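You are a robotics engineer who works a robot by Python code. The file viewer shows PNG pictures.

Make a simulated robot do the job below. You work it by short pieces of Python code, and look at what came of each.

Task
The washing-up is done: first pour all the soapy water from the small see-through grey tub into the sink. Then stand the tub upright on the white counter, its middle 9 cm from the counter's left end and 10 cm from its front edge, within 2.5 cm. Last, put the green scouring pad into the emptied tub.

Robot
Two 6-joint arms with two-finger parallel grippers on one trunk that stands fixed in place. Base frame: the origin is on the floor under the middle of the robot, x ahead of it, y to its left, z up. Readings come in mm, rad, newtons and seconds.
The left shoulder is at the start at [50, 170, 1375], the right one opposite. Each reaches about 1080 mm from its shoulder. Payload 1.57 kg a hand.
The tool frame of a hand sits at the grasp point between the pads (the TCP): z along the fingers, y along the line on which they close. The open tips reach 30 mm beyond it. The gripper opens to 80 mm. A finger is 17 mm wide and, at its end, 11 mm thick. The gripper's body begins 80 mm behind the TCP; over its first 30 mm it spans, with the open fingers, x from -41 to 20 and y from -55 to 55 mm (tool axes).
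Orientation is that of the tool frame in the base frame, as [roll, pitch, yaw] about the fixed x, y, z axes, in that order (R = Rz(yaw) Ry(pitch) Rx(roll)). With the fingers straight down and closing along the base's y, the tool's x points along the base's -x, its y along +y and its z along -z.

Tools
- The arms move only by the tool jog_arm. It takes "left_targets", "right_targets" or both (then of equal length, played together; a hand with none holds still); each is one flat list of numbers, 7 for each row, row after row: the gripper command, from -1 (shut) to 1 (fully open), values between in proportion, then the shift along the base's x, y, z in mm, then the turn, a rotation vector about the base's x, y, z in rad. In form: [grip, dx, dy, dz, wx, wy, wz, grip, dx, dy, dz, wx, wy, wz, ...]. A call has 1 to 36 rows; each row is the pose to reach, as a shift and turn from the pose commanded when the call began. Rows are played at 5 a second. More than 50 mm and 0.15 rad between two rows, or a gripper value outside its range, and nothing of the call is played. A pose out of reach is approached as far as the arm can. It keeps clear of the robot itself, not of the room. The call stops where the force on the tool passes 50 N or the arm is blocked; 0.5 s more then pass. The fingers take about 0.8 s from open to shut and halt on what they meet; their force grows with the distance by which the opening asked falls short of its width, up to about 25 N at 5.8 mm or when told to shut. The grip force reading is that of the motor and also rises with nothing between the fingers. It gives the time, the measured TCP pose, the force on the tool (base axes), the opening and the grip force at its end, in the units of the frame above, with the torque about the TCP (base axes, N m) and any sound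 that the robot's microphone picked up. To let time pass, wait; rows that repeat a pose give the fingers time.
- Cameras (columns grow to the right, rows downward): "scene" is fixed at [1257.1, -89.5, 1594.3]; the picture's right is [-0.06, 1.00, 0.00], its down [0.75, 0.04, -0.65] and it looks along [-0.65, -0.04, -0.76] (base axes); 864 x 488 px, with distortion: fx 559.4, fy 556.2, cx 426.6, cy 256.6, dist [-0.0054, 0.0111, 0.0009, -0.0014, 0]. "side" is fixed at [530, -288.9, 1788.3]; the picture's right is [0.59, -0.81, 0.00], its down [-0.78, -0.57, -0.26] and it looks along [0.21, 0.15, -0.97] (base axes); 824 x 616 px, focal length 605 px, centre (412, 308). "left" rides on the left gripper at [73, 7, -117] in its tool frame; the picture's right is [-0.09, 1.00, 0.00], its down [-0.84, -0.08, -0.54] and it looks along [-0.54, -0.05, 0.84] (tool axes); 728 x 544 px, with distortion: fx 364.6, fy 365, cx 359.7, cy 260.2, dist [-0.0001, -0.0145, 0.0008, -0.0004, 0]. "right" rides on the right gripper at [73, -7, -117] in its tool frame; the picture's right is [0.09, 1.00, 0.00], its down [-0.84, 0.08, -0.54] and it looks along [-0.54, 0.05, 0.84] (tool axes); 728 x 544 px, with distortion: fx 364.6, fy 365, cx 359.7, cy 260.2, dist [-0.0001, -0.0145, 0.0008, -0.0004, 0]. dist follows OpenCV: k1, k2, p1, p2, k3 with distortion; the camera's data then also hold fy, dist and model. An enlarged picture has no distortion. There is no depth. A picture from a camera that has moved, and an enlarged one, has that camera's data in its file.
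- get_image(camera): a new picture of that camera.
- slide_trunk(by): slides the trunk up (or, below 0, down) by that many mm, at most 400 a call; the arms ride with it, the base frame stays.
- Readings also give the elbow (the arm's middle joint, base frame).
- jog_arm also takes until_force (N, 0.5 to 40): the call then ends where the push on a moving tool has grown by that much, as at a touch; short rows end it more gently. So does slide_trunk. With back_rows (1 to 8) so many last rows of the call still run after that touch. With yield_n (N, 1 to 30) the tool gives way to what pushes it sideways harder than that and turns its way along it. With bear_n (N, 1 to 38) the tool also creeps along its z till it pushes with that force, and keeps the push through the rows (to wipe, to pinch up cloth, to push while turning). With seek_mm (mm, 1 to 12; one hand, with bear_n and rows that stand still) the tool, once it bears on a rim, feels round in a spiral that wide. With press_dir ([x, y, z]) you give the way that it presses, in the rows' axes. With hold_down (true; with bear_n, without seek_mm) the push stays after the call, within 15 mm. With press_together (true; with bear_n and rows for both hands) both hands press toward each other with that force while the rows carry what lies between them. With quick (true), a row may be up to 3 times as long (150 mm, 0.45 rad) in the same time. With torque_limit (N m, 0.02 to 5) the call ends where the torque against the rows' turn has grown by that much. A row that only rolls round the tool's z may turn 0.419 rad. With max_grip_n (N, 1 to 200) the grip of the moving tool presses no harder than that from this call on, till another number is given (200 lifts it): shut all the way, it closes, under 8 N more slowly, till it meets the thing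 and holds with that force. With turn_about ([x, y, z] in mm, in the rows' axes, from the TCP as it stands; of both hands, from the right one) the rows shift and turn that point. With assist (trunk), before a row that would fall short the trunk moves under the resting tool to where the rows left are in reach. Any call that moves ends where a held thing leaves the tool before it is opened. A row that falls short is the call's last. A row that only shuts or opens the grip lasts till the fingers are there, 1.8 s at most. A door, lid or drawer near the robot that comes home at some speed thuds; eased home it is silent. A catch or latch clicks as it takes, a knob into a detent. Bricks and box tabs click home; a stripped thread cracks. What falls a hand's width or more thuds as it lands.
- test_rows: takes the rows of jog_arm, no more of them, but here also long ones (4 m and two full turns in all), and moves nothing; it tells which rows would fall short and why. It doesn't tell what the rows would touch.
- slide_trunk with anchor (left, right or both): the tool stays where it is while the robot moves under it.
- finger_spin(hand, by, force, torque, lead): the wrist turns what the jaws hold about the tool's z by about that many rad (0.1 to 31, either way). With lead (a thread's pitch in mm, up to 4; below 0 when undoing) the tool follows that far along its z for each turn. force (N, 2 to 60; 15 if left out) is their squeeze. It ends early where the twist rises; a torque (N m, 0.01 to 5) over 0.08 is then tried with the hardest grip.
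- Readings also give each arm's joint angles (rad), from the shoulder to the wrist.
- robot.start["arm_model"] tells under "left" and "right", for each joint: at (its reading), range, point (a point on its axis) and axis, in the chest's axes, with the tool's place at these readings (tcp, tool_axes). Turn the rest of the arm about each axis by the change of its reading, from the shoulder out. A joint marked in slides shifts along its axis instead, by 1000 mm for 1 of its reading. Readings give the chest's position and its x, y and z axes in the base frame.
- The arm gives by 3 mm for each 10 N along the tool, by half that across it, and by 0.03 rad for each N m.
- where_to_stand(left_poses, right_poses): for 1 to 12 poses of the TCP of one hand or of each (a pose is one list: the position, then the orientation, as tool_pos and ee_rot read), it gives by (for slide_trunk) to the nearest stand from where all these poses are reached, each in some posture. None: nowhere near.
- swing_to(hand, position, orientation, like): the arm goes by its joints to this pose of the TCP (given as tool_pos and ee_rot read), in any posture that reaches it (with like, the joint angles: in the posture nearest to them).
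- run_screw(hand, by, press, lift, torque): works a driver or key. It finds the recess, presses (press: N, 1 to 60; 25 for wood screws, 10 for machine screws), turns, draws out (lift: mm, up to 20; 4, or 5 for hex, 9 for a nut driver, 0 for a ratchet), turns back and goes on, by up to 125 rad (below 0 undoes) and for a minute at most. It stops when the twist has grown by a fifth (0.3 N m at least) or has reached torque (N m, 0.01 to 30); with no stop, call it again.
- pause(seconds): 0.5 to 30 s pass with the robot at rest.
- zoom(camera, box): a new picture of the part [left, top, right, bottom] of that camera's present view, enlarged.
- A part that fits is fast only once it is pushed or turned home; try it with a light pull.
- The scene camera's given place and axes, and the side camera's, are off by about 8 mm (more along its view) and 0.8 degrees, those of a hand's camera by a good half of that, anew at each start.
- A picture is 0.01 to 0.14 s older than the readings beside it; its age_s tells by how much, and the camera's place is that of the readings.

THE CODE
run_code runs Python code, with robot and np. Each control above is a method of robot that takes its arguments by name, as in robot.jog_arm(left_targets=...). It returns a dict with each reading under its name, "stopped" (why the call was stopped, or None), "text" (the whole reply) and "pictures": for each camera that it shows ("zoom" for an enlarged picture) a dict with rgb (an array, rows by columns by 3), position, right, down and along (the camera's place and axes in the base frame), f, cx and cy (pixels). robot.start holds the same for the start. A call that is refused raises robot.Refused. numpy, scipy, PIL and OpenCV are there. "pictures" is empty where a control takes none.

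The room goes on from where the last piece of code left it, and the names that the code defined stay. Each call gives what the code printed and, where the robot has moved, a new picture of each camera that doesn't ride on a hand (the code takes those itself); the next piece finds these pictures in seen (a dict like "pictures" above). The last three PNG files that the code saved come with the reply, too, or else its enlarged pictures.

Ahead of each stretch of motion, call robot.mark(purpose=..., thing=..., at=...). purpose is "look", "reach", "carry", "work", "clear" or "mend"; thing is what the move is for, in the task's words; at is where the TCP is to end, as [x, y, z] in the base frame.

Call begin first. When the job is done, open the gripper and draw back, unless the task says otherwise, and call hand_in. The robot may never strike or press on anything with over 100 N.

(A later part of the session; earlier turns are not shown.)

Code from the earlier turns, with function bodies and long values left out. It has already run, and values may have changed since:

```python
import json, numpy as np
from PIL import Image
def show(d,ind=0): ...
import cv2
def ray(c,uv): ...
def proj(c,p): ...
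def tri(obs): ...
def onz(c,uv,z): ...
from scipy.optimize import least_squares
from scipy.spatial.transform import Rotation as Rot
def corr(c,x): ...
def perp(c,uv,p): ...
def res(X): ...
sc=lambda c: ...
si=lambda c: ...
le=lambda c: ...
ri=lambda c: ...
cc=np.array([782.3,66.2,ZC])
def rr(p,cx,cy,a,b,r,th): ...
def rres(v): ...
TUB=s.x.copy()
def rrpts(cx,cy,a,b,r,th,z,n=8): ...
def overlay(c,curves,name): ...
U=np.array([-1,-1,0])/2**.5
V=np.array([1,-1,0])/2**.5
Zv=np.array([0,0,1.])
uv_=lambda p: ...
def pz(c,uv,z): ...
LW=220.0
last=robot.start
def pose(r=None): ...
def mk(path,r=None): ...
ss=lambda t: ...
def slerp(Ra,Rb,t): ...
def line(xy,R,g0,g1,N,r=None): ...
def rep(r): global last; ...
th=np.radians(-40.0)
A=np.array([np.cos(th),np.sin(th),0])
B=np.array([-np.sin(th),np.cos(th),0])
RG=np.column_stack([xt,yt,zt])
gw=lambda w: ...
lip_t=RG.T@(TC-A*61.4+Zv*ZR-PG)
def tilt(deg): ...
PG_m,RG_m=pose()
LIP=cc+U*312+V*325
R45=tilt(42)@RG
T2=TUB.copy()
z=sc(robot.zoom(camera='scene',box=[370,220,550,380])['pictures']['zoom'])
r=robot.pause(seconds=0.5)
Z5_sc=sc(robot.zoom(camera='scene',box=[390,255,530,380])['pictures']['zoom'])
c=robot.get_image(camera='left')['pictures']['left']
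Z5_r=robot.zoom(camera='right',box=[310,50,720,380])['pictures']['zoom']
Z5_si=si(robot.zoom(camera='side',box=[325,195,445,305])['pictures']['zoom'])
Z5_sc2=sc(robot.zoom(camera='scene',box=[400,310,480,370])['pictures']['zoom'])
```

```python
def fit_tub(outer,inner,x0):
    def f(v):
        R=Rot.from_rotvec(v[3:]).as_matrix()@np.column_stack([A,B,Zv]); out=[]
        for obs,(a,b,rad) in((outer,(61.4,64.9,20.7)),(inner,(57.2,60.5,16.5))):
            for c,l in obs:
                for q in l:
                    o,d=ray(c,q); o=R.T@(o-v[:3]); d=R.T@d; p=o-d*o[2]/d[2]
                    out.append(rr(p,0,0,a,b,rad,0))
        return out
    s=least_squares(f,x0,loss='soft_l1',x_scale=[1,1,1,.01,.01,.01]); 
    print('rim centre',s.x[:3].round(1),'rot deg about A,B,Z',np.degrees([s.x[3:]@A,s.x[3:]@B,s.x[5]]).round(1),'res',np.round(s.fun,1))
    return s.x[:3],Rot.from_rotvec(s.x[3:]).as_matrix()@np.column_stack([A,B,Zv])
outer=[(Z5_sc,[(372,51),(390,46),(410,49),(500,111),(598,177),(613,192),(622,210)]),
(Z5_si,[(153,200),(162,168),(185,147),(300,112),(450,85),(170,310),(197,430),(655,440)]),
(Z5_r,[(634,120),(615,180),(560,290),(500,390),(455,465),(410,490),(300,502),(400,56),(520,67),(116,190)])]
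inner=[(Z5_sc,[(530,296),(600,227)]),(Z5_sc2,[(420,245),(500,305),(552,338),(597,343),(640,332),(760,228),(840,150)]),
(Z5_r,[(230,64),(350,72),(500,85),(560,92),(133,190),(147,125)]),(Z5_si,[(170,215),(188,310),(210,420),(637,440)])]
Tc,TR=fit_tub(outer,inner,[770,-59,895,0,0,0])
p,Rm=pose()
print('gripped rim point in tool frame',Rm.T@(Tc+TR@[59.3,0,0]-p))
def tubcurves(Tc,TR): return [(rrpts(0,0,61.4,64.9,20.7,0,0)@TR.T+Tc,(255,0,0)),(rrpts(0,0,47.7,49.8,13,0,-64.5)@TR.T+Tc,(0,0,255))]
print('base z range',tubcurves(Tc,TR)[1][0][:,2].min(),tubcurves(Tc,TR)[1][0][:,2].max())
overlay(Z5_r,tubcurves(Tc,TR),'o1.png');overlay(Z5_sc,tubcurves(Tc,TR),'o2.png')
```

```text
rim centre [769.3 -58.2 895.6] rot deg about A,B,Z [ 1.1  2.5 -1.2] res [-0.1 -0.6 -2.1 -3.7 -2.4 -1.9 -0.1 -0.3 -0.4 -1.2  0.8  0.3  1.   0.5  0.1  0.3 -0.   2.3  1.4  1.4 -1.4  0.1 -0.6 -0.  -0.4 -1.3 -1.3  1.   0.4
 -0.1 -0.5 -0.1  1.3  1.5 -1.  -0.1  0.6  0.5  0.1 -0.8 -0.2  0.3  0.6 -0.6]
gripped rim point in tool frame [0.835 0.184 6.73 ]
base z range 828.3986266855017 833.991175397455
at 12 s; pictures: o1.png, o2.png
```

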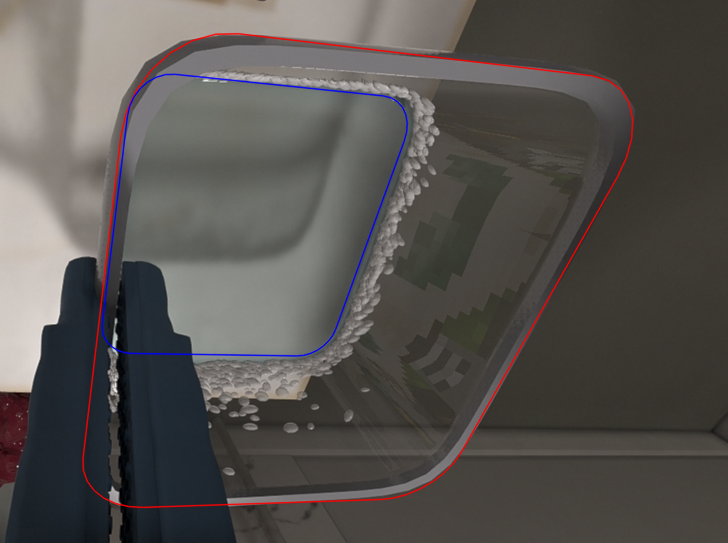

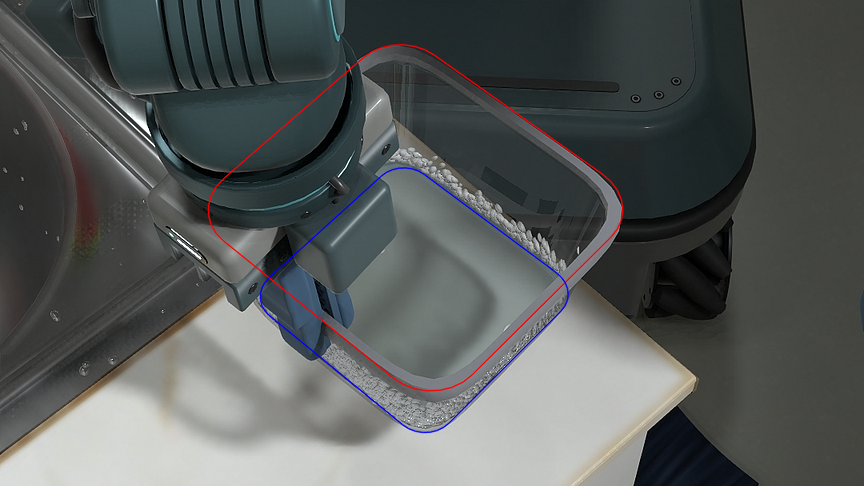

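```python
from matplotlib.path import Path as MP
```

```text
Traceback (most recent call last):
  File "code21", line 2, in <module>
    from matplotlib.path import Path as MP
ModuleNotFoundError: No module named 'matplotlib'
at 12 s; pictures: none, as the robot has not moved
```

```python
p,Rm=pose(); Wz=p[2]-LW*Rm[2,2]
Tc_t=Rm.T@(Tc-p); TR_t=Rm.T@TR
lip_t=Tc_t+TR_t@[-61.4,0,0]
tubpts=np.vstack([rrpts(0,0,61.4,64.9,20.7,0,0),rrpts(0,0,47.7,49.8,13,0,-64.5)])@TR_t.T+Tc_t
basin=np.array([(354.8,102.8),(284.5,124.2),(223.4,168.2),(199.3,258),(207.5,376.7),(258.2,442.2),(363.4,466.2),(458.7,459.3),(515.2,426.5),(545.4,221.3),(513.9,133.2),(433.5,102.7)],np.float32)
TAP=np.array([793.9,-511.5,1120])
def check(path):
    for g,xy,R in path:
        P=np.r_[xy,Wz+LW*R[2,2]]; q=tubpts@R.T+P; W=P-LW*R[:,2]
        cl=[]
        for k in q:
            d=cv2.pointPolygonTest(basin,uv_(k)[:2],True); cl.append(np.hypot(max(d,0),max(k[2]-803,0)) if d>0 else k[2]-803)
        cam=P+R@[73,-7,-117]
        print('tilt %5.1f'%np.degrees(Rot.from_matrix(R@Rm.T).magnitude()),'lip',uv_(P+R@lip_t),'W',uv_(W)[:2],'r %.0f'%np.hypot(W[0]-50,W[1]+170.6),'clear %.0f'%min(cl),'tap: tub %.0f W %.0f cam %.0f'%(np.linalg.norm(q-TAP,axis=1).min(),np.linalg.norm(W-TAP),np.linalg.norm(cam-TAP)))
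lip0=p+Rm@lip_t; LIP=cc+U*305+V*325
N=20; path2=[]
for i in range(1,N+1):
    t=i/N; d=52*ss((t-0.42)/0.58); R=tilt(d)@Rm
    dl=LIP-lip0; l=lip0+U*(dl@U)*ss(t/0.8)+V*(dl@V)*ss(t)
    path2.append((-1,(l-R@lip_t)[:2],R))
degs=[54,57,60,62.5,65,67,69,71,73,75,77,79,81.5,84.5,88,92.5,98,104,110,115,118.5,120]
LIP2=lambda d:LIP-V*25*ss((d-88)/32)
path3=[(-1,(LIP2(d)-tilt(d)@Rm@lip_t)[:2],tilt(d)@Rm) for d in degs]
R_up=Rm.copy()
check(path2+path3)
rows2=mk(path2)
print(robot.test_rows(right_targets=mk(path2+path3[1::2]))['text'])
```

```text
tilt   0.0 lip (103.6, 19.8, 898.3) W (91.3, 182.1) r 798 clear 25 tap: tub 435 W 388 cam 353
tilt   0.0 lip (110.0, 26.2, 898.3) W (97.7, 188.5) r 797 clear 25 tap: tub 427 W 379 cam 344
tilt   0.0 lip (120.1, 36.2, 898.3) W (107.8, 198.6) r 797 clear 25 tap: tub 415 W 365 cam 331
tilt   0.0 lip (133.1, 49.5, 898.3) W (120.8, 211.9) r 797 clear 25 tap: tub 400 W 347 cam 313
tilt   0.0 lip (148.5, 65.6, 898.3) W (136.2, 227.9) r 797 clear 25 tap: tub 382 W 325 cam 292
tilt   0.0 lip (165.7, 84.0, 898.3) W (153.4, 246.3) r 799 clear 25 tap: tub 362 W 300 cam 269
tilt   0.0 lip (184.1, 104.2, 898.3) W (171.8, 266.5) r 803 clear 25 tap: tub 341 W 273 cam 244
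tilt   0.0 lip (203.1, 125.8, 898.3) W (190.8, 288.1) r 808 clear 27 tap: tub 320 W 246 cam 219
tilt   0.4 lip (222.1, 148.3, 897.2) W (210.0, 309.1) r 813 clear 26 tap: tub 300 W 219 cam 194
tilt   2.7 lip (240.5, 171.3, 890.9) W (229.1, 323.3) r 814 clear 24 tap: tub 283 W 195 cam 173
tilt   6.7 lip (257.8, 194.3, 880.9) W (247.7, 330.4) r 809 clear 16 tap: tub 269 W 175 cam 156
tilt  11.9 lip (273.2, 216.8, 869.4) W (265.1, 330.9) r 800 clear 19 tap: tub 258 W 160 cam 143
tilt  18.0 lip (286.2, 238.4, 858.6) W (280.5, 325.6) r 788 clear 30 tap: tub 247 W 151 cam 133
tilt  24.7 lip (296.2, 258.6, 850.2) W (293.1, 315.8) r 773 clear 38 tap: tub 237 W 147 cam 126
tilt  31.3 lip (302.7, 277.0, 845.4) W (302.3, 302.9) r 757 clear 40 tap: tub 226 W 150 cam 121
tilt  37.7 lip (305.0, 293.0, 844.2) W (307.3, 289.0) r 743 clear 44 tap: tub 214 W 158 cam 118
tilt  43.4 lip (305.0, 306.3, 845.9) W (309.6, 275.6) r 730 clear 43 tap: tub 203 W 168 cam 116
tilt  47.9 lip (305.0, 316.4, 849.2) W (311.4, 264.6) r 720 clear 39 tap: tub 193 W 176 cam 116
tilt  50.9 lip (305.0, 322.8, 852.3) W (312.6, 257.1) r 713 clear 39 tap: tub 185 W 182 cam 115
tilt  52.0 lip (305.0, 325.0, 853.6) W (313.1, 254.3) r 710 clear 40 tap: tub 182 W 184 cam 115
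tilt  54.0 lip (305.0, 325.0, 856.2) W (313.9, 245.2) r 702 clear 43 tap: tub 177 W 192 cam 118
tilt  57.0 lip (305.0, 325.0, 860.8) W (315.1, 231.8) r 690 clear 48 tap: tub 170 W 204 cam 123
tilt  60.0 lip (305.0, 325.0, 866.1) W (316.2, 218.6) r 678 clear 54 tap: tub 162 W 215 cam 129
tilt  62.5 lip (305.0, 325.0, 871.0) W (317.1, 207.9) r 669 clear 60 tap: tub 155 W 225 cam 134
tilt  65.0 lip (305.0, 325.0, 876.3) W (318.1, 197.4) r 659 clear 67 tap: tub 148 W 234 cam 140
tilt  67.0 lip (305.0, 325.0, 881.0) W (318.8, 189.1) r 652 clear 73 tap: tub 143 W 242 cam 144
tilt  69.0 lip (305.0, 325.0, 885.9) W (319.5, 181.0) r 645 clear 79 tap: tub 138 W 249 cam 149
tilt  71.0 lip (305.0, 325.0, 891.0) W (320.2, 173.1) r 638 clear 86 tap: tub 133 W 256 cam 154
tilt  73.0 lip (305.0, 325.0, 896.5) W (320.9, 165.4) r 632 clear 93 tap: tub 128 W 264 cam 158
tilt  75.0 lip (305.0, 325.0, 902.2) W (321.5, 157.9) r 625 clear 100 tap: tub 123 W 271 cam 163
tilt  77.0 lip (305.0, 325.0, 908.2) W (322.2, 150.6) r 619 clear 108 tap: tub 119 W 277 cam 168
tilt  79.0 lip (305.0, 325.0, 914.5) W (322.8, 143.5) r 613 clear 116 tap: tub 115 W 284 cam 173
tilt  81.5 lip (305.0, 325.0, 922.6) W (323.5, 134.9) r 605 clear 127 tap: tub 110 W 292 cam 179
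tilt  84.5 lip (305.0, 325.0, 932.9) W (324.4, 125.1) r 597 clear 140 tap: tub 106 W 301 cam 187
tilt  88.0 lip (305.0, 325.0, 945.5) W (325.3, 114.3) r 588 clear 153 tap: tub 94 W 312 cam 196
tilt  92.5 lip (305.0, 323.7, 962.6) W (326.4, 100.3) r 576 clear 170 tap: tub 80 W 325 cam 208
tilt  98.0 lip (305.0, 319.2, 984.8) W (327.6, 82.3) r 561 clear 191 tap: tub 70 W 342 cam 225
tilt 104.0 lip (305.0, 312.5, 1010.4) W (328.7, 63.2) r 546 clear 216 tap: tub 74 W 361 cam 245
tilt 110.0 lip (305.0, 305.8, 1037.2) W (329.5, 46.9) r 533 clear 241 tap: tub 83 W 377 cam 264
tilt 115.0 lip (305.0, 301.6, 1060.1) W (330.1, 36.9) r 526 clear 264 tap: tub 80 W 386 cam 277
tilt 118.5 lip (305.0, 300.2, 1076.5) W (330.3, 32.6) r 522 clear 280 tap: tub 82 W 390 cam 284
tilt 120.0 lip (305.0, 300.0, 1083.5) W (330.4, 31.5) r 521 clear 287 tap: tub 83 W 392 cam 287
rows 20 max step 29.5 mm 0.117 rad
rows 31 max step 56.4 mm 0.201 rad
every row is in reach
at 12 s; pictures: scene, side
```

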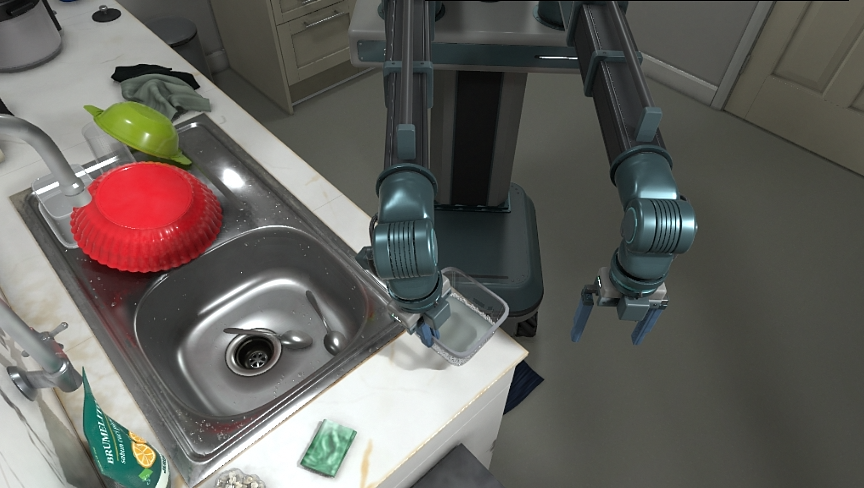

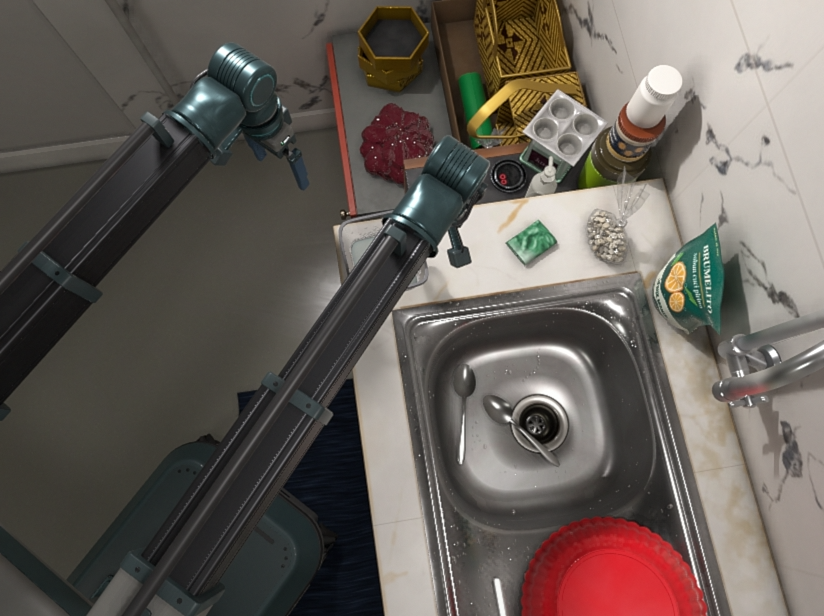

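```python
ZTp_sc=sc(robot.zoom(camera='scene',box=[0,100,200,230])['pictures']['zoom'])
ZTp_si=si(robot.zoom(camera='side',box=[680,310,824,430])['pictures']['zoom'])
print(proj(ZTp_sc,TAP),proj(ZTp_si,TAP))
```

```text
[370.21  382.996] [287.653 425.627]
at 12 s; pictures: 057_zoom.png, 058_zoom.png
```

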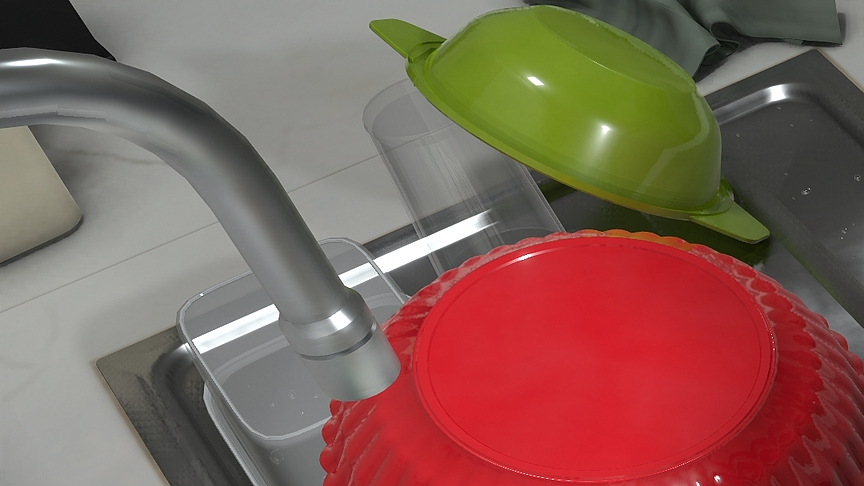

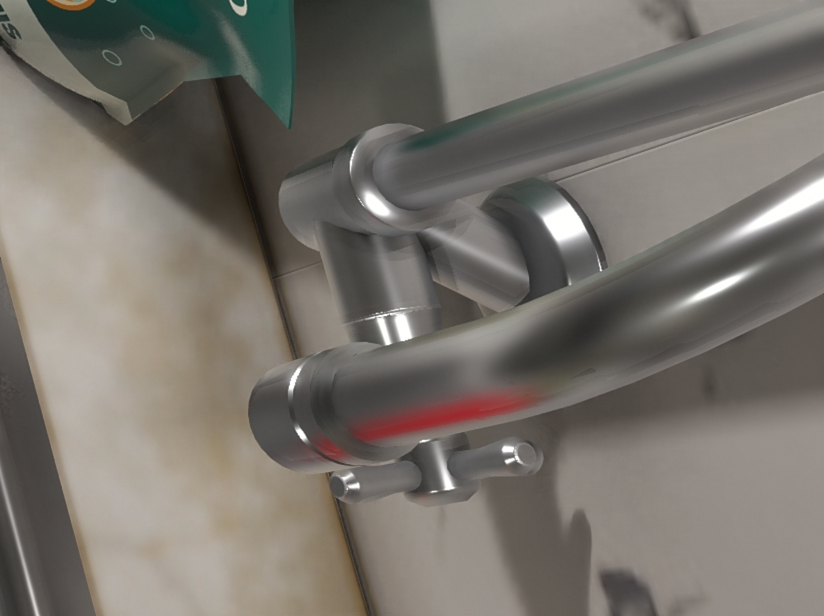

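```python
N=21; path2=[]
for i in range(1,N+1):
    t=i/N; d=50*ss((t-0.46)/0.54); R=tilt(d)@R_up
    dl=LIP-lip0; l=lip0+U*(dl@U)*ss(t/0.8)+V*(dl@V)*ss(t)
    path2.append((-1,(l-R@lip_t)[:2],R))
rows2=mk(path2)
robot.mark(purpose='carry',thing='small see-through grey tub',at=[float(v) for v in np.r_[path2[-1][1],Wz+LW*path2[-1][2][2,2]]])
r=robot.jog_arm(right_targets=rows2); rep(r)
c=robot.get_image(camera='right')['pictures']['right']; H6=c
p,Rm=pose()
overlay(c,tubcurves(p+Rm@Tc_t,Rm@TR_t),'h6.png')
print('lip',uv_(p+Rm@lip_t))
```

```text
rows 21 max step 28.1 mm 0.115 rad
stopped None
time: 17.3
left_tool_pos: [793.0, 168.7, 896.8]
left_ee_rot: [-3.141, -0.001, 3.141]
left_wrist_force: [0.0, -0.2, 0.0]
left_moment: [-0.04, -0.01, 0.01]
left_gripper_width: 79.7
left_finger_force: 0.0
left_joint angles: [0.0, 0.0, 0.147, 0.195, 0.0, -1.571, 0.0]
left_elbow: [693.1, 170.5, 1118.8]
right_tool_pos: [852.7, -430.1, 946.7]
right_ee_rot: [-2.454, -0.001, -2.269]
right_wrist_force: [-0.3, -0.3, -1.0]
right_moment: [-0.03, -0.03, 0.03]
right_gripper_width: 2.7
right_finger_force: 25.0
right_joint angles: [0.239, 0.0, 0.155, 0.159, -0.353, -0.963, -1.0]
right_elbow: [646.8, -311.1, 1118.0]
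right joints allow a turn about the tool's z of: [4.014, -1.92]
trunk travel left (down, up): [-623.0, 347.0]
chest position: [2.1, -0.4, 1117.3]
chest axes: [[1.0, 0.0, -0.0018], [0.0, 1.0, 0.0003], [0.0018, -0.0003, 1.0]]
lip (306.5, 323.6, 852.3)
at 18 s; pictures: scene, side, h6.png
```

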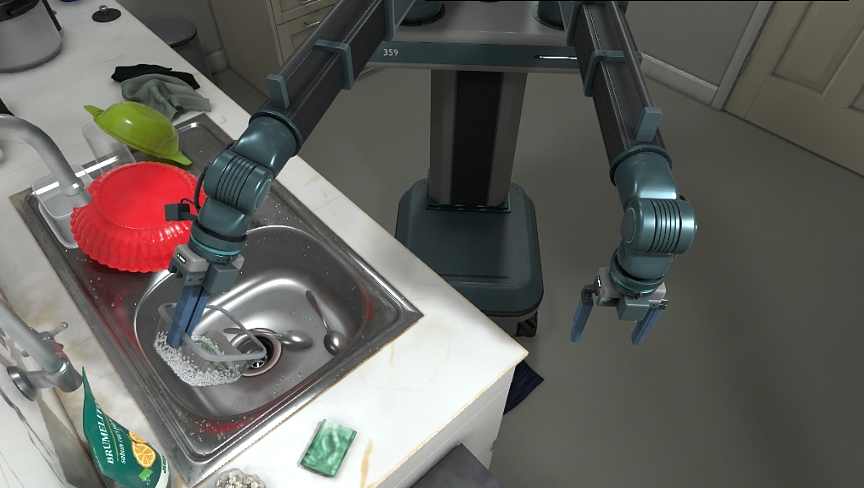

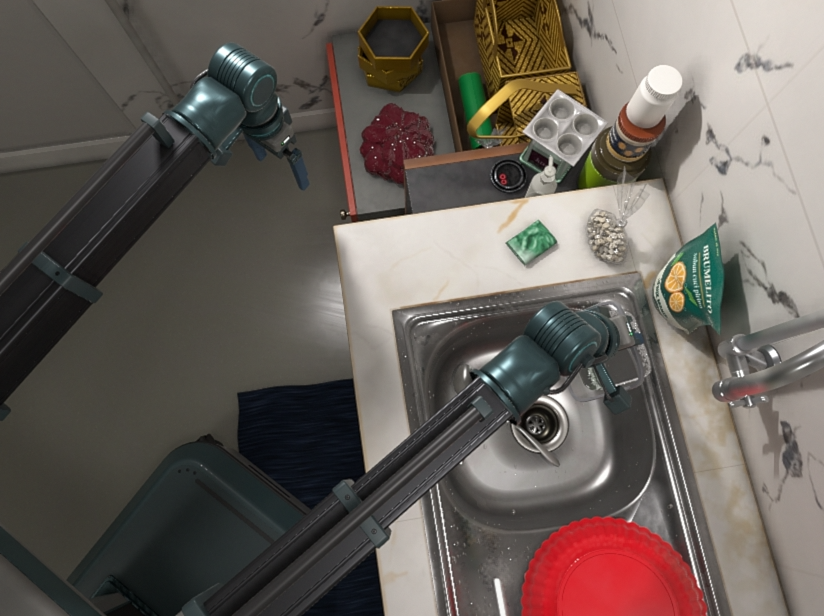

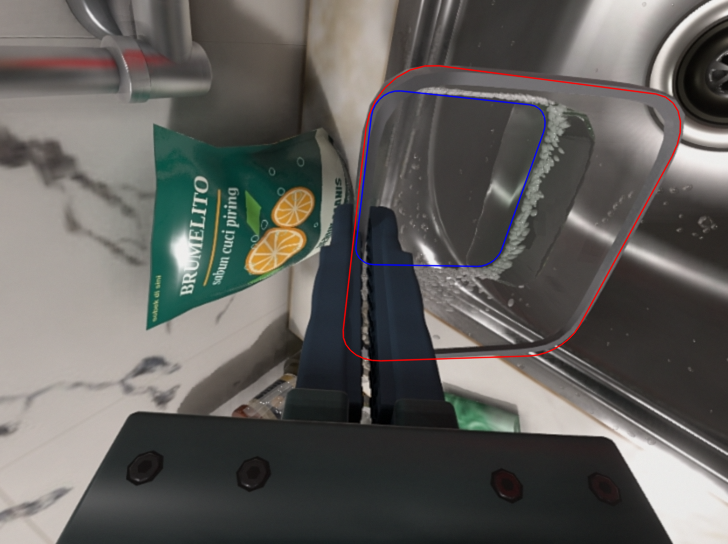

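```python
degs=[52,55,58,61,63.5,66,68,70,72,74,76,78,80,82,84.5,87.5,91,95.5,100.5,105,108.5,110]
LIP2=lambda d:LIP-V*20*ss((d-86)/24)
path3=[(-1,(LIP2(d)-tilt(d)@R_up@lip_t)[:2],tilt(d)@R_up) for d in degs]
path3+= [path3[-1]]*6
rows3=mk(path3)
t=robot.test_rows(right_targets=rows3)['text']; print(t)
if 'every row' in t:
    robot.mark(purpose='work',thing='soapy water',at=[float(v) for v in np.r_[path3[-1][1],Wz+LW*path3[-1][2][2,2]]])
    r=robot.jog_arm(right_targets=rows3); rep(r)
    c=robot.get_image(camera='right')['pictures']['right']; H7=c
    p,Rm=pose()
    overlay(c,tubcurves(p+Rm@Tc_t,Rm@TR_t)[:1],'h7.png')
    print('lip',uv_(p+Rm@lip_t))
    z=robot.zoom(camera='scene',box=[80,200,380,420])['pictures']['zoom']; Image.fromarray(z['rgb']).save('z7.png')
    z=robot.zoom(camera='right',box=[310,50,720,380])['pictures']['zoom']; Image.fromarray(z['rgb']).save('z7r.png')
```

```text
rows 28 max step 25.4 mm 0.087 rad
every row is in reach
stopped None
time: 23.9
left_tool_pos: [793.0, 168.9, 897.0]
left_ee_rot: [-3.141, -0.001, 3.141]
left_wrist_force: [-1.1, -0.2, -0.9]
left_mean force: [0.34, 0.11, -0.01]
left_moment: [0.03, -0.04, 0.01]
left_gripper_width: 79.7
left_finger_force: 0.1
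left_joint angles: [0.0, 0.0, 0.147, 0.195, 0.0, -1.571, 0.0]
left_elbow: [693.1, 170.5, 1118.8]
right_tool_pos: [749.5, -339.3, 1151.9]
right_ee_rot: [-1.406, -0.003, -2.266]
right_wrist_force: [0.1, -1.0, -2.0]
right_mean force: [-0.02, -0.12, -0.45]
right_moment: [0.03, 0.03, -0.01]
right_gripper_width: 2.3
right_finger_force: 25.1
right_joint angles: [0.056, 0.0, 0.063, 0.068, -1.845, -0.656, 0.216]
right_elbow: [481.7, -196.4, 1119.6]
right joints allow a turn about the tool's z of: [2.793, -3.142]
trunk travel left (down, up): [-623.0, 347.0]
chest position: [1.8, -0.2, 1117.3]
chest axes: [[1.0, 0.0, -0.0015], [0.0, 1.0, 0.0001], [0.0015, -0.0001, 1.0]]
lip (304.9, 306.5, 1037.8)
at 24 s; pictures: scene, side, h7.png, z7.png, z7r.png
```

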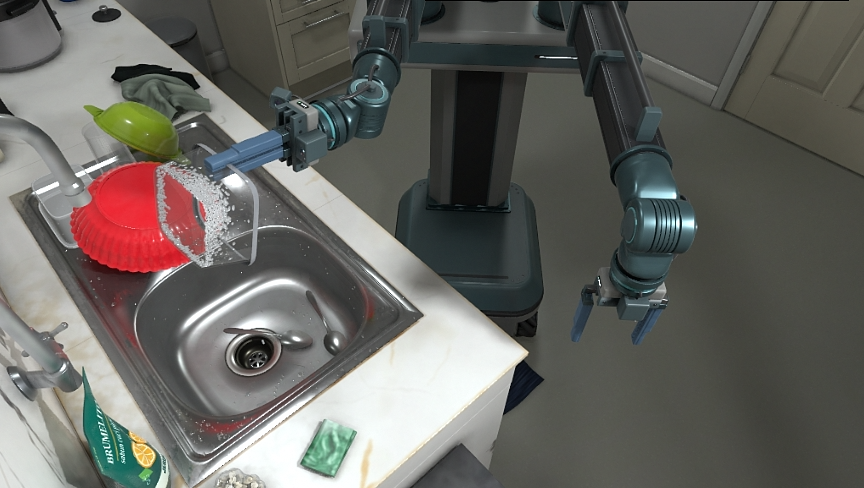

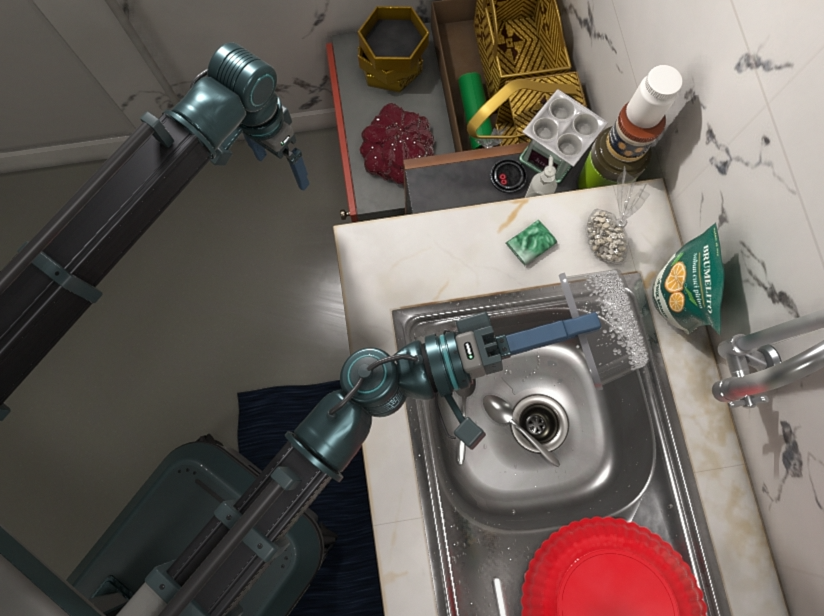

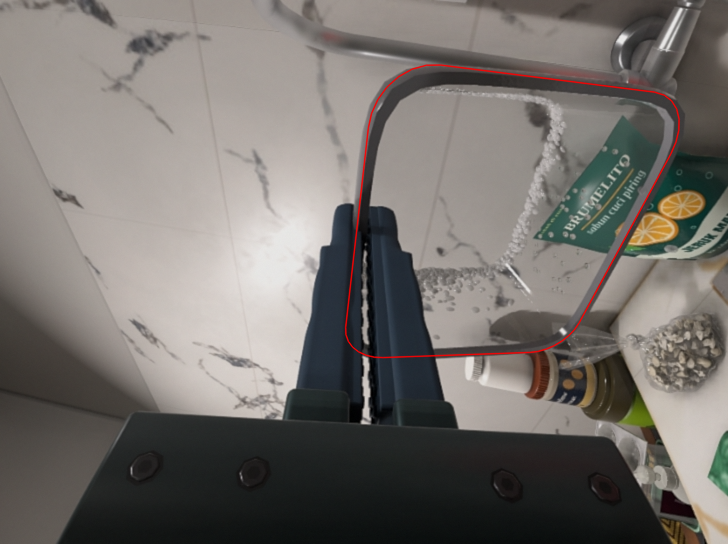

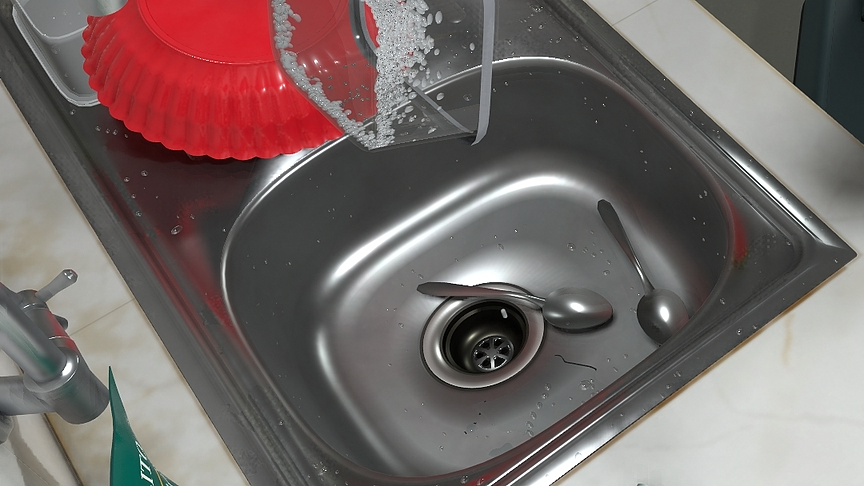

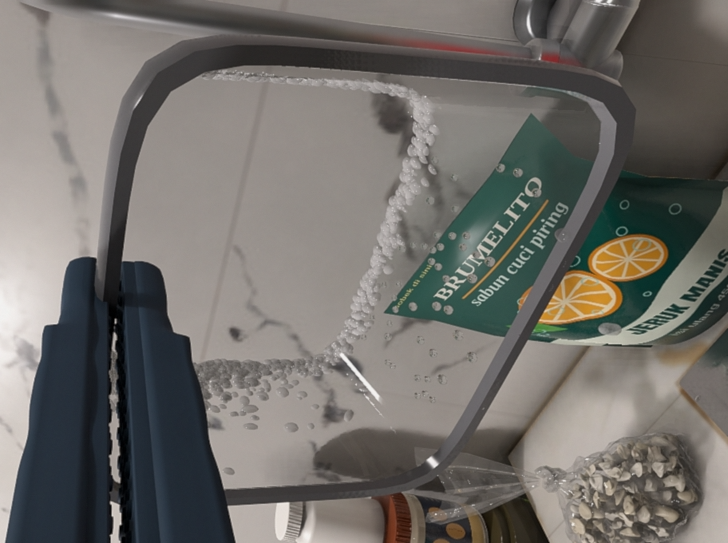

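```python
r=robot.pause(seconds=2.0); last=r; print(r['right_mean force'],r['right_gripper_width'],r['right_finger_force'])
z=robot.zoom(camera='scene',box=[130,140,330,400])['pictures']['zoom']; Image.fromarray(z['rgb']).save('z8.png')
Z8_r=robot.zoom(camera='right',box=[310,50,720,380])['pictures']['zoom']; Image.fromarray(Z8_r['rgb']).save('z8r.png')
z=robot.zoom(camera='scene',box=[140,190,290,280])['pictures']['zoom']; Image.fromarray(z['rgb']).save('z8b.png')
```

```text
[-0.07, -0.23, -0.46] 2.3 24.9
at 26 s; pictures: scene, side, z8.png, z8r.png, z8b.png
```

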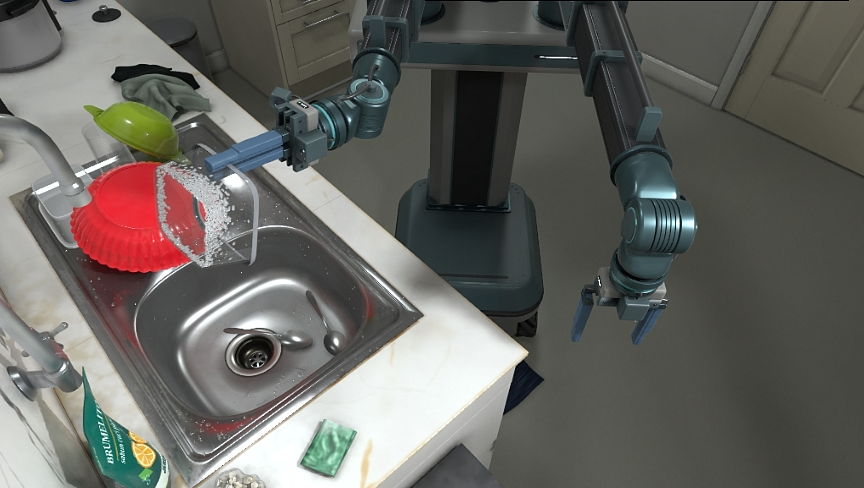

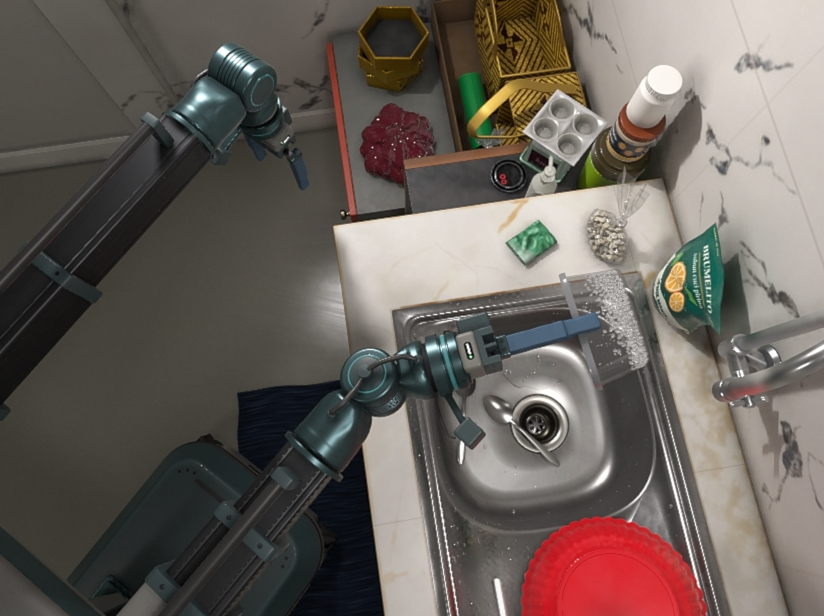

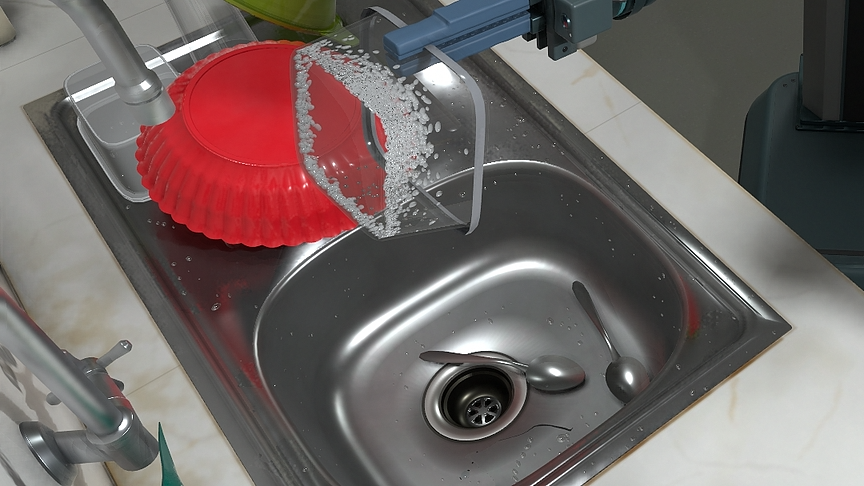

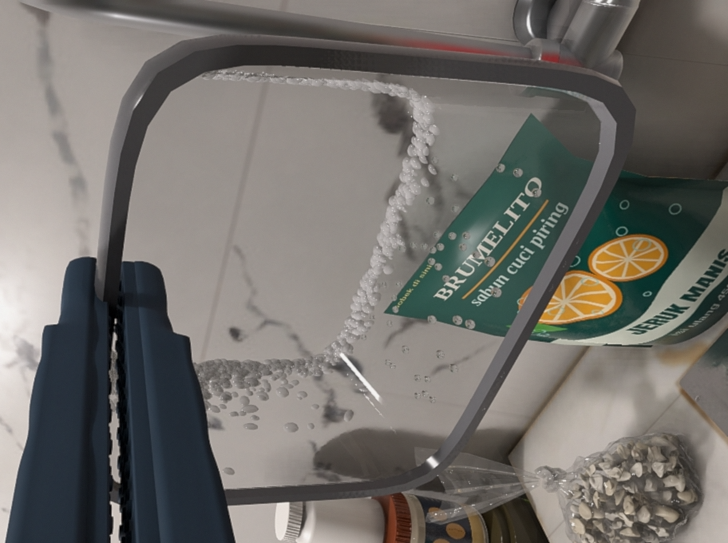

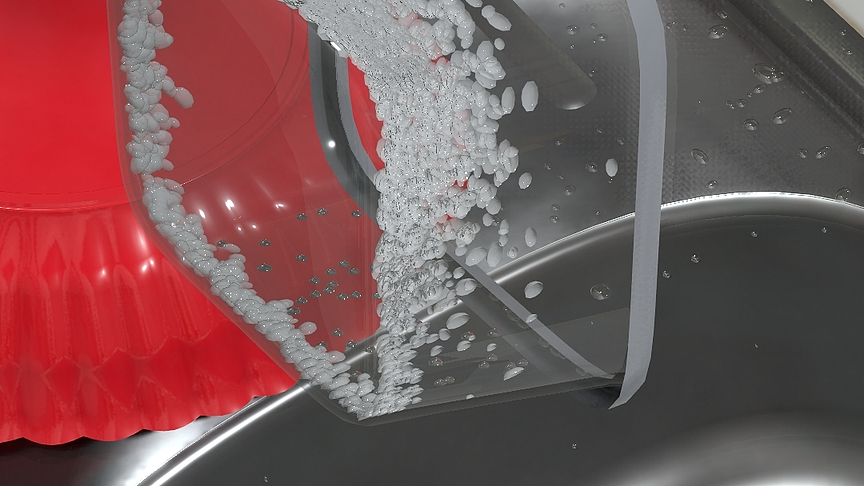

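```python
TGT=cc+U*90+V*100; print('target',TGT)
p,Rm=pose(); Wz=p[2]-LW*Rm[2,2]
lipA=p+Rm@lip_t
basec_t=Tc_t+TR_t@[0,0,-32]
Pend=TGT-R_up@basec_t; lipB=Pend+R_up@lip_t
N=29; path4=[]
for i in range(1,N+1):
    t=i/N; d=110*(1-ss(t/0.74)); R=tilt(d)@R_up
    dl=lipB-lipA; l=lipA+U*(dl@U)*ss((t-0.52)/0.48)+V*(dl@V)*ss((t-0.25)/0.75)
    path4.append((-1,(l-R@lip_t)[:2],R))
Rm=R_up; check(path4)
rows4=mk(path4); print(robot.test_rows(right_targets=rows4)['text'])
```

```text
target [789.371 -68.15  799.   ]
tilt 109.3 lip (305.0, 306.4, 1034.1) W (329.4, 48.5) r 535 clear 238 tap: tub 84 W 375 cam 262
tilt 107.3 lip (305.0, 306.4, 1025.1) W (329.2, 51.5) r 537 clear 230 tap: tub 84 W 372 cam 258
tilt 104.2 lip (305.0, 306.4, 1011.1) W (328.7, 56.8) r 541 clear 216 tap: tub 78 W 367 cam 252
tilt 100.0 lip (305.0, 306.4, 993.1) W (328.0, 65.1) r 548 clear 199 tap: tub 76 W 359 cam 243
tilt  94.9 lip (305.0, 306.4, 972.1) W (326.9, 76.9) r 558 clear 179 tap: tub 81 W 348 cam 231
tilt  89.0 lip (305.0, 306.4, 949.3) W (325.5, 92.7) r 571 clear 157 tap: tub 96 W 332 cam 217
tilt  82.5 lip (305.0, 306.4, 926.1) W (323.8, 112.9) r 588 clear 135 tap: tub 119 W 313 cam 200
tilt  75.5 lip (305.0, 305.5, 903.9) W (321.6, 136.4) r 608 clear 107 tap: tub 131 W 291 cam 183
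tilt  68.2 lip (305.0, 301.5, 883.9) W (319.2, 160.8) r 629 clear 84 tap: tub 148 W 268 cam 169
tilt  60.6 lip (305.0, 294.7, 867.2) W (316.4, 185.7) r 651 clear 66 tap: tub 167 W 246 cam 157
tilt  52.9 lip (305.0, 285.4, 854.8) W (313.4, 210.5) r 673 clear 53 tap: tub 186 W 224 cam 148
tilt  45.3 lip (305.0, 273.8, 847.1) W (310.3, 234.2) r 694 clear 47 tap: tub 204 W 204 cam 143
tilt  37.8 lip (305.0, 260.4, 844.2) W (307.2, 255.9) r 714 clear 46 tap: tub 220 W 186 cam 140
tilt  30.6 lip (305.0, 245.4, 845.7) W (304.3, 274.7) r 732 clear 48 tap: tub 232 W 171 cam 139
tilt  23.9 lip (305.0, 229.1, 851.0) W (301.5, 289.8) r 746 clear 48 tap: tub 242 W 161 cam 140
tilt  17.7 lip (302.3, 211.8, 859.1) W (296.5, 300.5) r 758 clear 45 tap: tub 251 W 156 cam 143
tilt  12.3 lip (294.1, 193.9, 868.7) W (286.1, 306.5) r 769 clear 32 tap: tub 260 W 159 cam 149
tilt   7.7 lip (281.1, 175.6, 878.6) W (271.4, 307.6) r 777 clear 20 tap: tub 270 W 169 cam 158
tilt   4.0 lip (264.3, 157.3, 887.5) W (253.4, 304.1) r 784 clear 21 tap: tub 282 W 185 cam 171
tilt   1.5 lip (244.7, 139.2, 894.3) W (232.9, 296.0) r 789 clear 25 tap: tub 297 W 206 cam 189
tilt   0.1 lip (223.2, 121.8, 897.9) W (210.9, 283.5) r 792 clear 27 tap: tub 314 W 232 cam 210
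tilt   0.0 lip (200.7, 105.2, 898.3) W (188.4, 267.5) r 793 clear 27 tap: tub 333 W 259 cam 234
tilt   0.0 lip (178.1, 89.8, 898.3) W (165.8, 252.2) r 796 clear 25 tap: tub 352 W 286 cam 257
tilt   0.0 lip (156.5, 76.0, 898.3) W (144.2, 238.3) r 800 clear 25 tap: tub 371 W 312 cam 280
tilt   0.0 lip (136.7, 63.9, 898.3) W (124.4, 226.3) r 804 clear 25 tap: tub 389 W 335 cam 301
tilt   0.0 lip (119.7, 54.0, 898.3) W (107.4, 216.4) r 809 clear 25 tap: tub 404 W 355 cam 319
tilt   0.0 lip (106.4, 46.6, 898.3) W (94.1, 208.9) r 814 clear 25 tap: tub 416 W 370 cam 333
tilt   0.0 lip (97.7, 41.9, 898.3) W (85.4, 204.2) r 817 clear 25 tap: tub 424 W 380 cam 342
tilt   0.0 lip (94.6, 40.2, 898.3) W (82.3, 202.6) r 818 clear 25 tap: tub 427 W 383 cam 346
rows 29 max step 28.4 mm 0.134 rad
every row is in reach
at 26 s; pictures: scene, side
```

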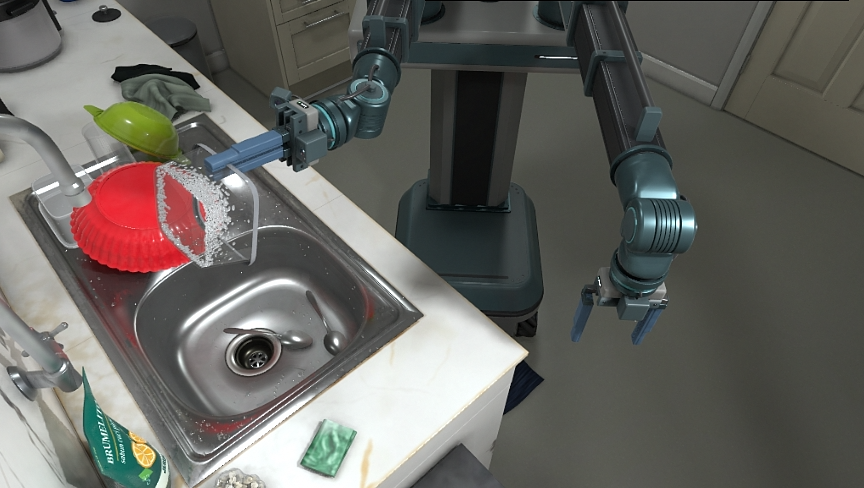

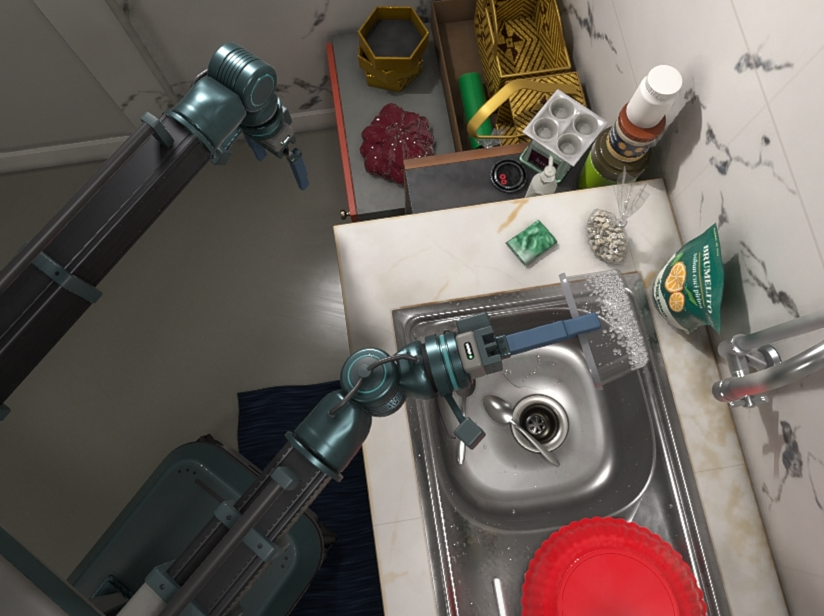

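```python
robot.mark(purpose='carry',thing='small see-through grey tub',at=[float(Pend[0]),float(Pend[1]),870.0])
r=robot.jog_arm(right_targets=rows4); rep(r)
p,Rm=pose(); cur=tubcurves(p+Rm@Tc_t,Rm@TR_t)
print('tub centre',uv_(p+Rm@basec_t))
Z9_r=robot.zoom(camera='right',box=[310,50,720,380])['pictures']['zoom']; overlay(Z9_r,cur,'o1.png')
Z9_sc=sc(robot.zoom(camera='scene',box=[380,265,520,390])['pictures']['zoom']); overlay(Z9_sc,cur,'o2.png')
Z9_si=si(robot.zoom(camera='side',box=[325,185,465,305])['pictures']['zoom']); overlay(Z9_si,cur,'o3.png')
```

```text
stopped None
time: 32.0
left_tool_pos: [793.1, 169.1, 896.6]
left_ee_rot: [-3.141, -0.001, 3.141]
left_wrist_force: [0.5, 0.1, -0.3]
left_moment: [-0.04, 0.01, 0.02]
left_gripper_width: 79.7
left_finger_force: 0.1
left_joint angles: [0.0, 0.0, 0.147, 0.195, 0.0, -1.571, 0.0]
left_elbow: [690.1, 168.7, 1117.8]
right_tool_pos: [835.8, -106.8, 900.3]
right_ee_rot: [2.956, 0.001, -2.272]
right_wrist_force: [-0.4, -0.8, 0.0]
right_moment: [-0.05, -0.06, 0.02]
right_gripper_width: 2.3
right_finger_force: 24.6
right_joint angles: [-0.044, 0.0, 0.206, 0.209, 0.127, -1.703, -0.815]
right_elbow: [764.5, -136.0, 1119.6]
right joints allow a turn about the tool's z of: [0.0, 0.0]
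trunk travel left (down, up): [-623.0, 347.0]
chest position: [2.3, 0.0, 1117.3]
chest axes: [[1.0, 0.0, -0.0019], [0.0, 1.0, -0.0001], [0.0019, 0.0001, 1.0]]
tub centre (88.8, 98.3, 864.3)
at 32 s; pictures: scene, side, o1.png, o2.png, o3.png
```

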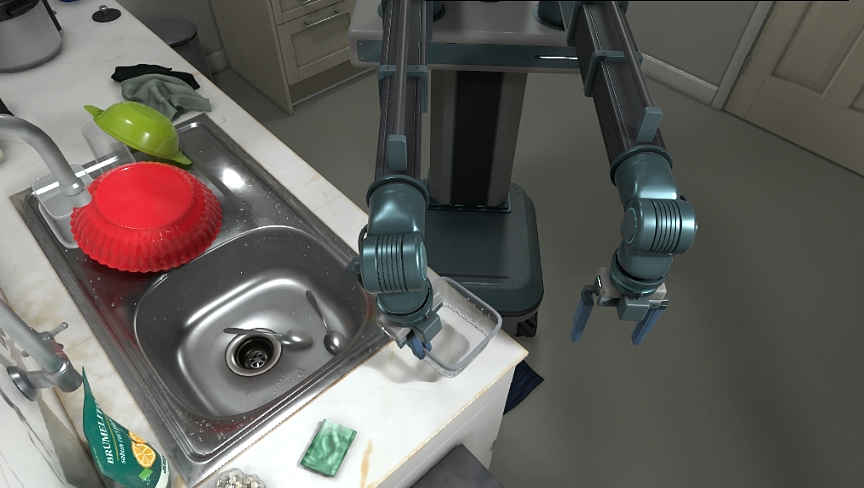

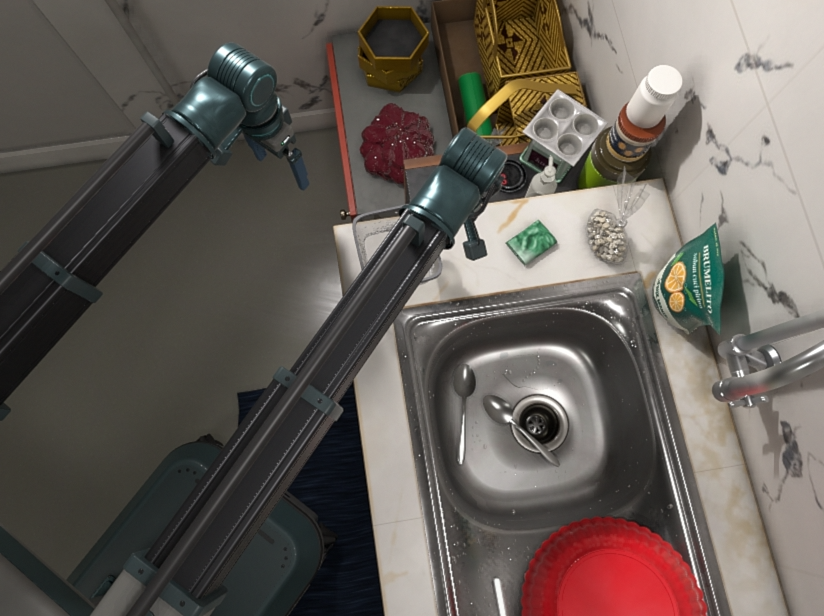

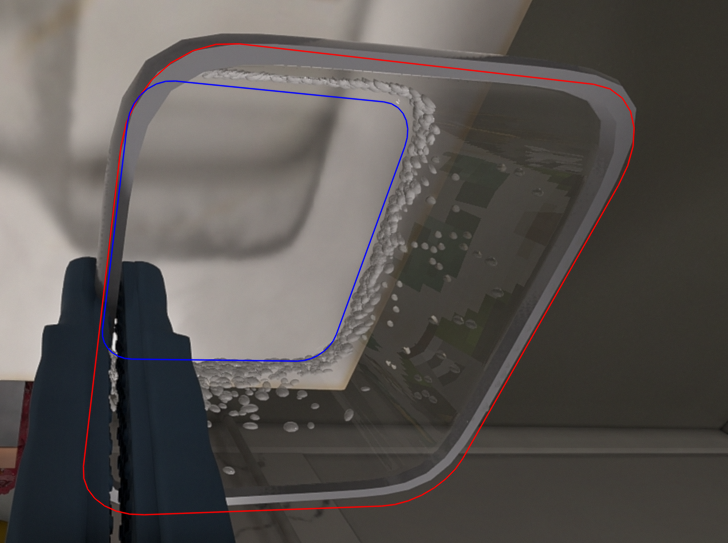

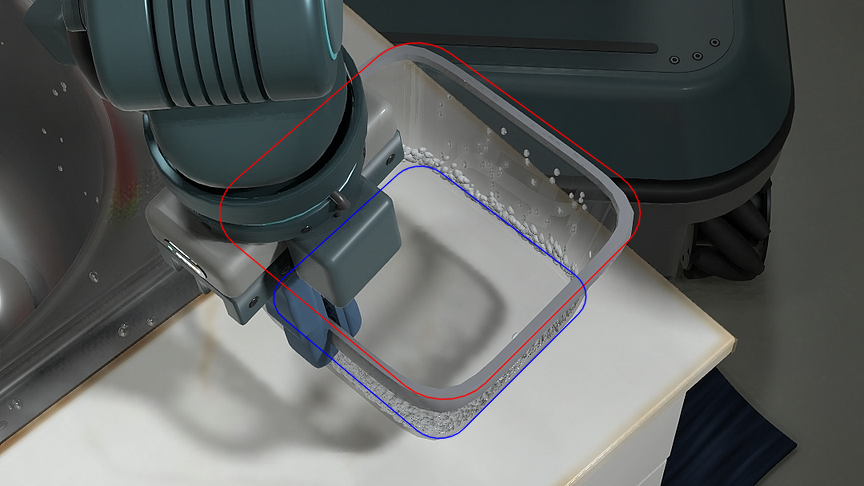

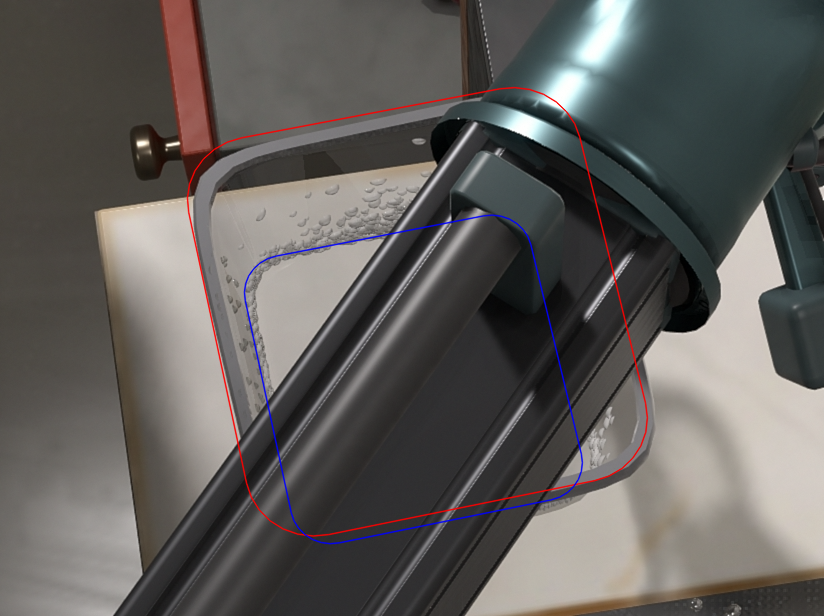

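```python
r=robot.slide_trunk(by=-33,until_force=3); rep(r)
p,Rm=pose(); cur=tubcurves(p+Rm@Tc_t,Rm@TR_t)
print('tub centre',uv_(p+Rm@basec_t), 'base z',cur[1][0][:,2].min(),cur[1][0][:,2].max())
tg=[(rrpts(TGT[0],TGT[1],61.4,64.9,20.7,th,863.7),(255,0,0)),(rrpts(TGT[0],TGT[1],47.7,49.8,13,th,800),(0,0,255))]
Z10_r=robot.zoom(camera='right',box=[310,50,720,380])['pictures']['zoom']; overlay(Z10_r,tg,'o1.png')
Z10_sc=sc(robot.zoom(camera='scene',box=[380,265,520,390])['pictures']['zoom']); overlay(Z10_sc,tg,'o2.png')
```

```text
stopped the force on the tool changed by as much as was asked; the commanded pose is now the measured one
time: 34.6
left_tool_pos: [792.9, 170.8, 865.3]
left_ee_rot: [-3.141, -0.001, 3.141]
left_wrist_force: [0.0, -0.6, -1.2]
left_moment: [0.03, -0.03, 0.0]
left_gripper_width: 79.7
left_finger_force: 0.1
left_joint angles: [0.0, 0.0, 0.147, 0.195, 0.0, -1.571, 0.0]
left_elbow: [692.0, 170.1, 1086.3]
right_tool_pos: [836.0, -108.1, 870.6]
right_ee_rot: [2.956, 0.003, -2.273]
right_wrist_force: [0.5, -0.9, 5.0]
right_moment: [0.04, -0.03, 0.01]
right_gripper_width: 2.3
right_finger_force: 24.5
right_joint angles: [-0.044, 0.0, 0.206, 0.209, 0.129, -1.703, -0.817]
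right_elbow: [765.7, -139.2, 1087.4]
trunk travel left (down, up): [-594.0, 376.0]
chest position: [1.2, 0.1, 1087.4]
chest axes: [[1.0, 0.0, -0.0015], [0.0, 1.0, -0.0001], [0.0015, 0.0001, 1.0]]
stopped: the force on the tool changed by as much as was asked; the commanded pose is now the measured one
tub centre (89.4, 99.3, 834.6) base z 799.2972517945088 804.9720547633077
at 35 s; pictures: scene, side, o1.png, o2.png
```

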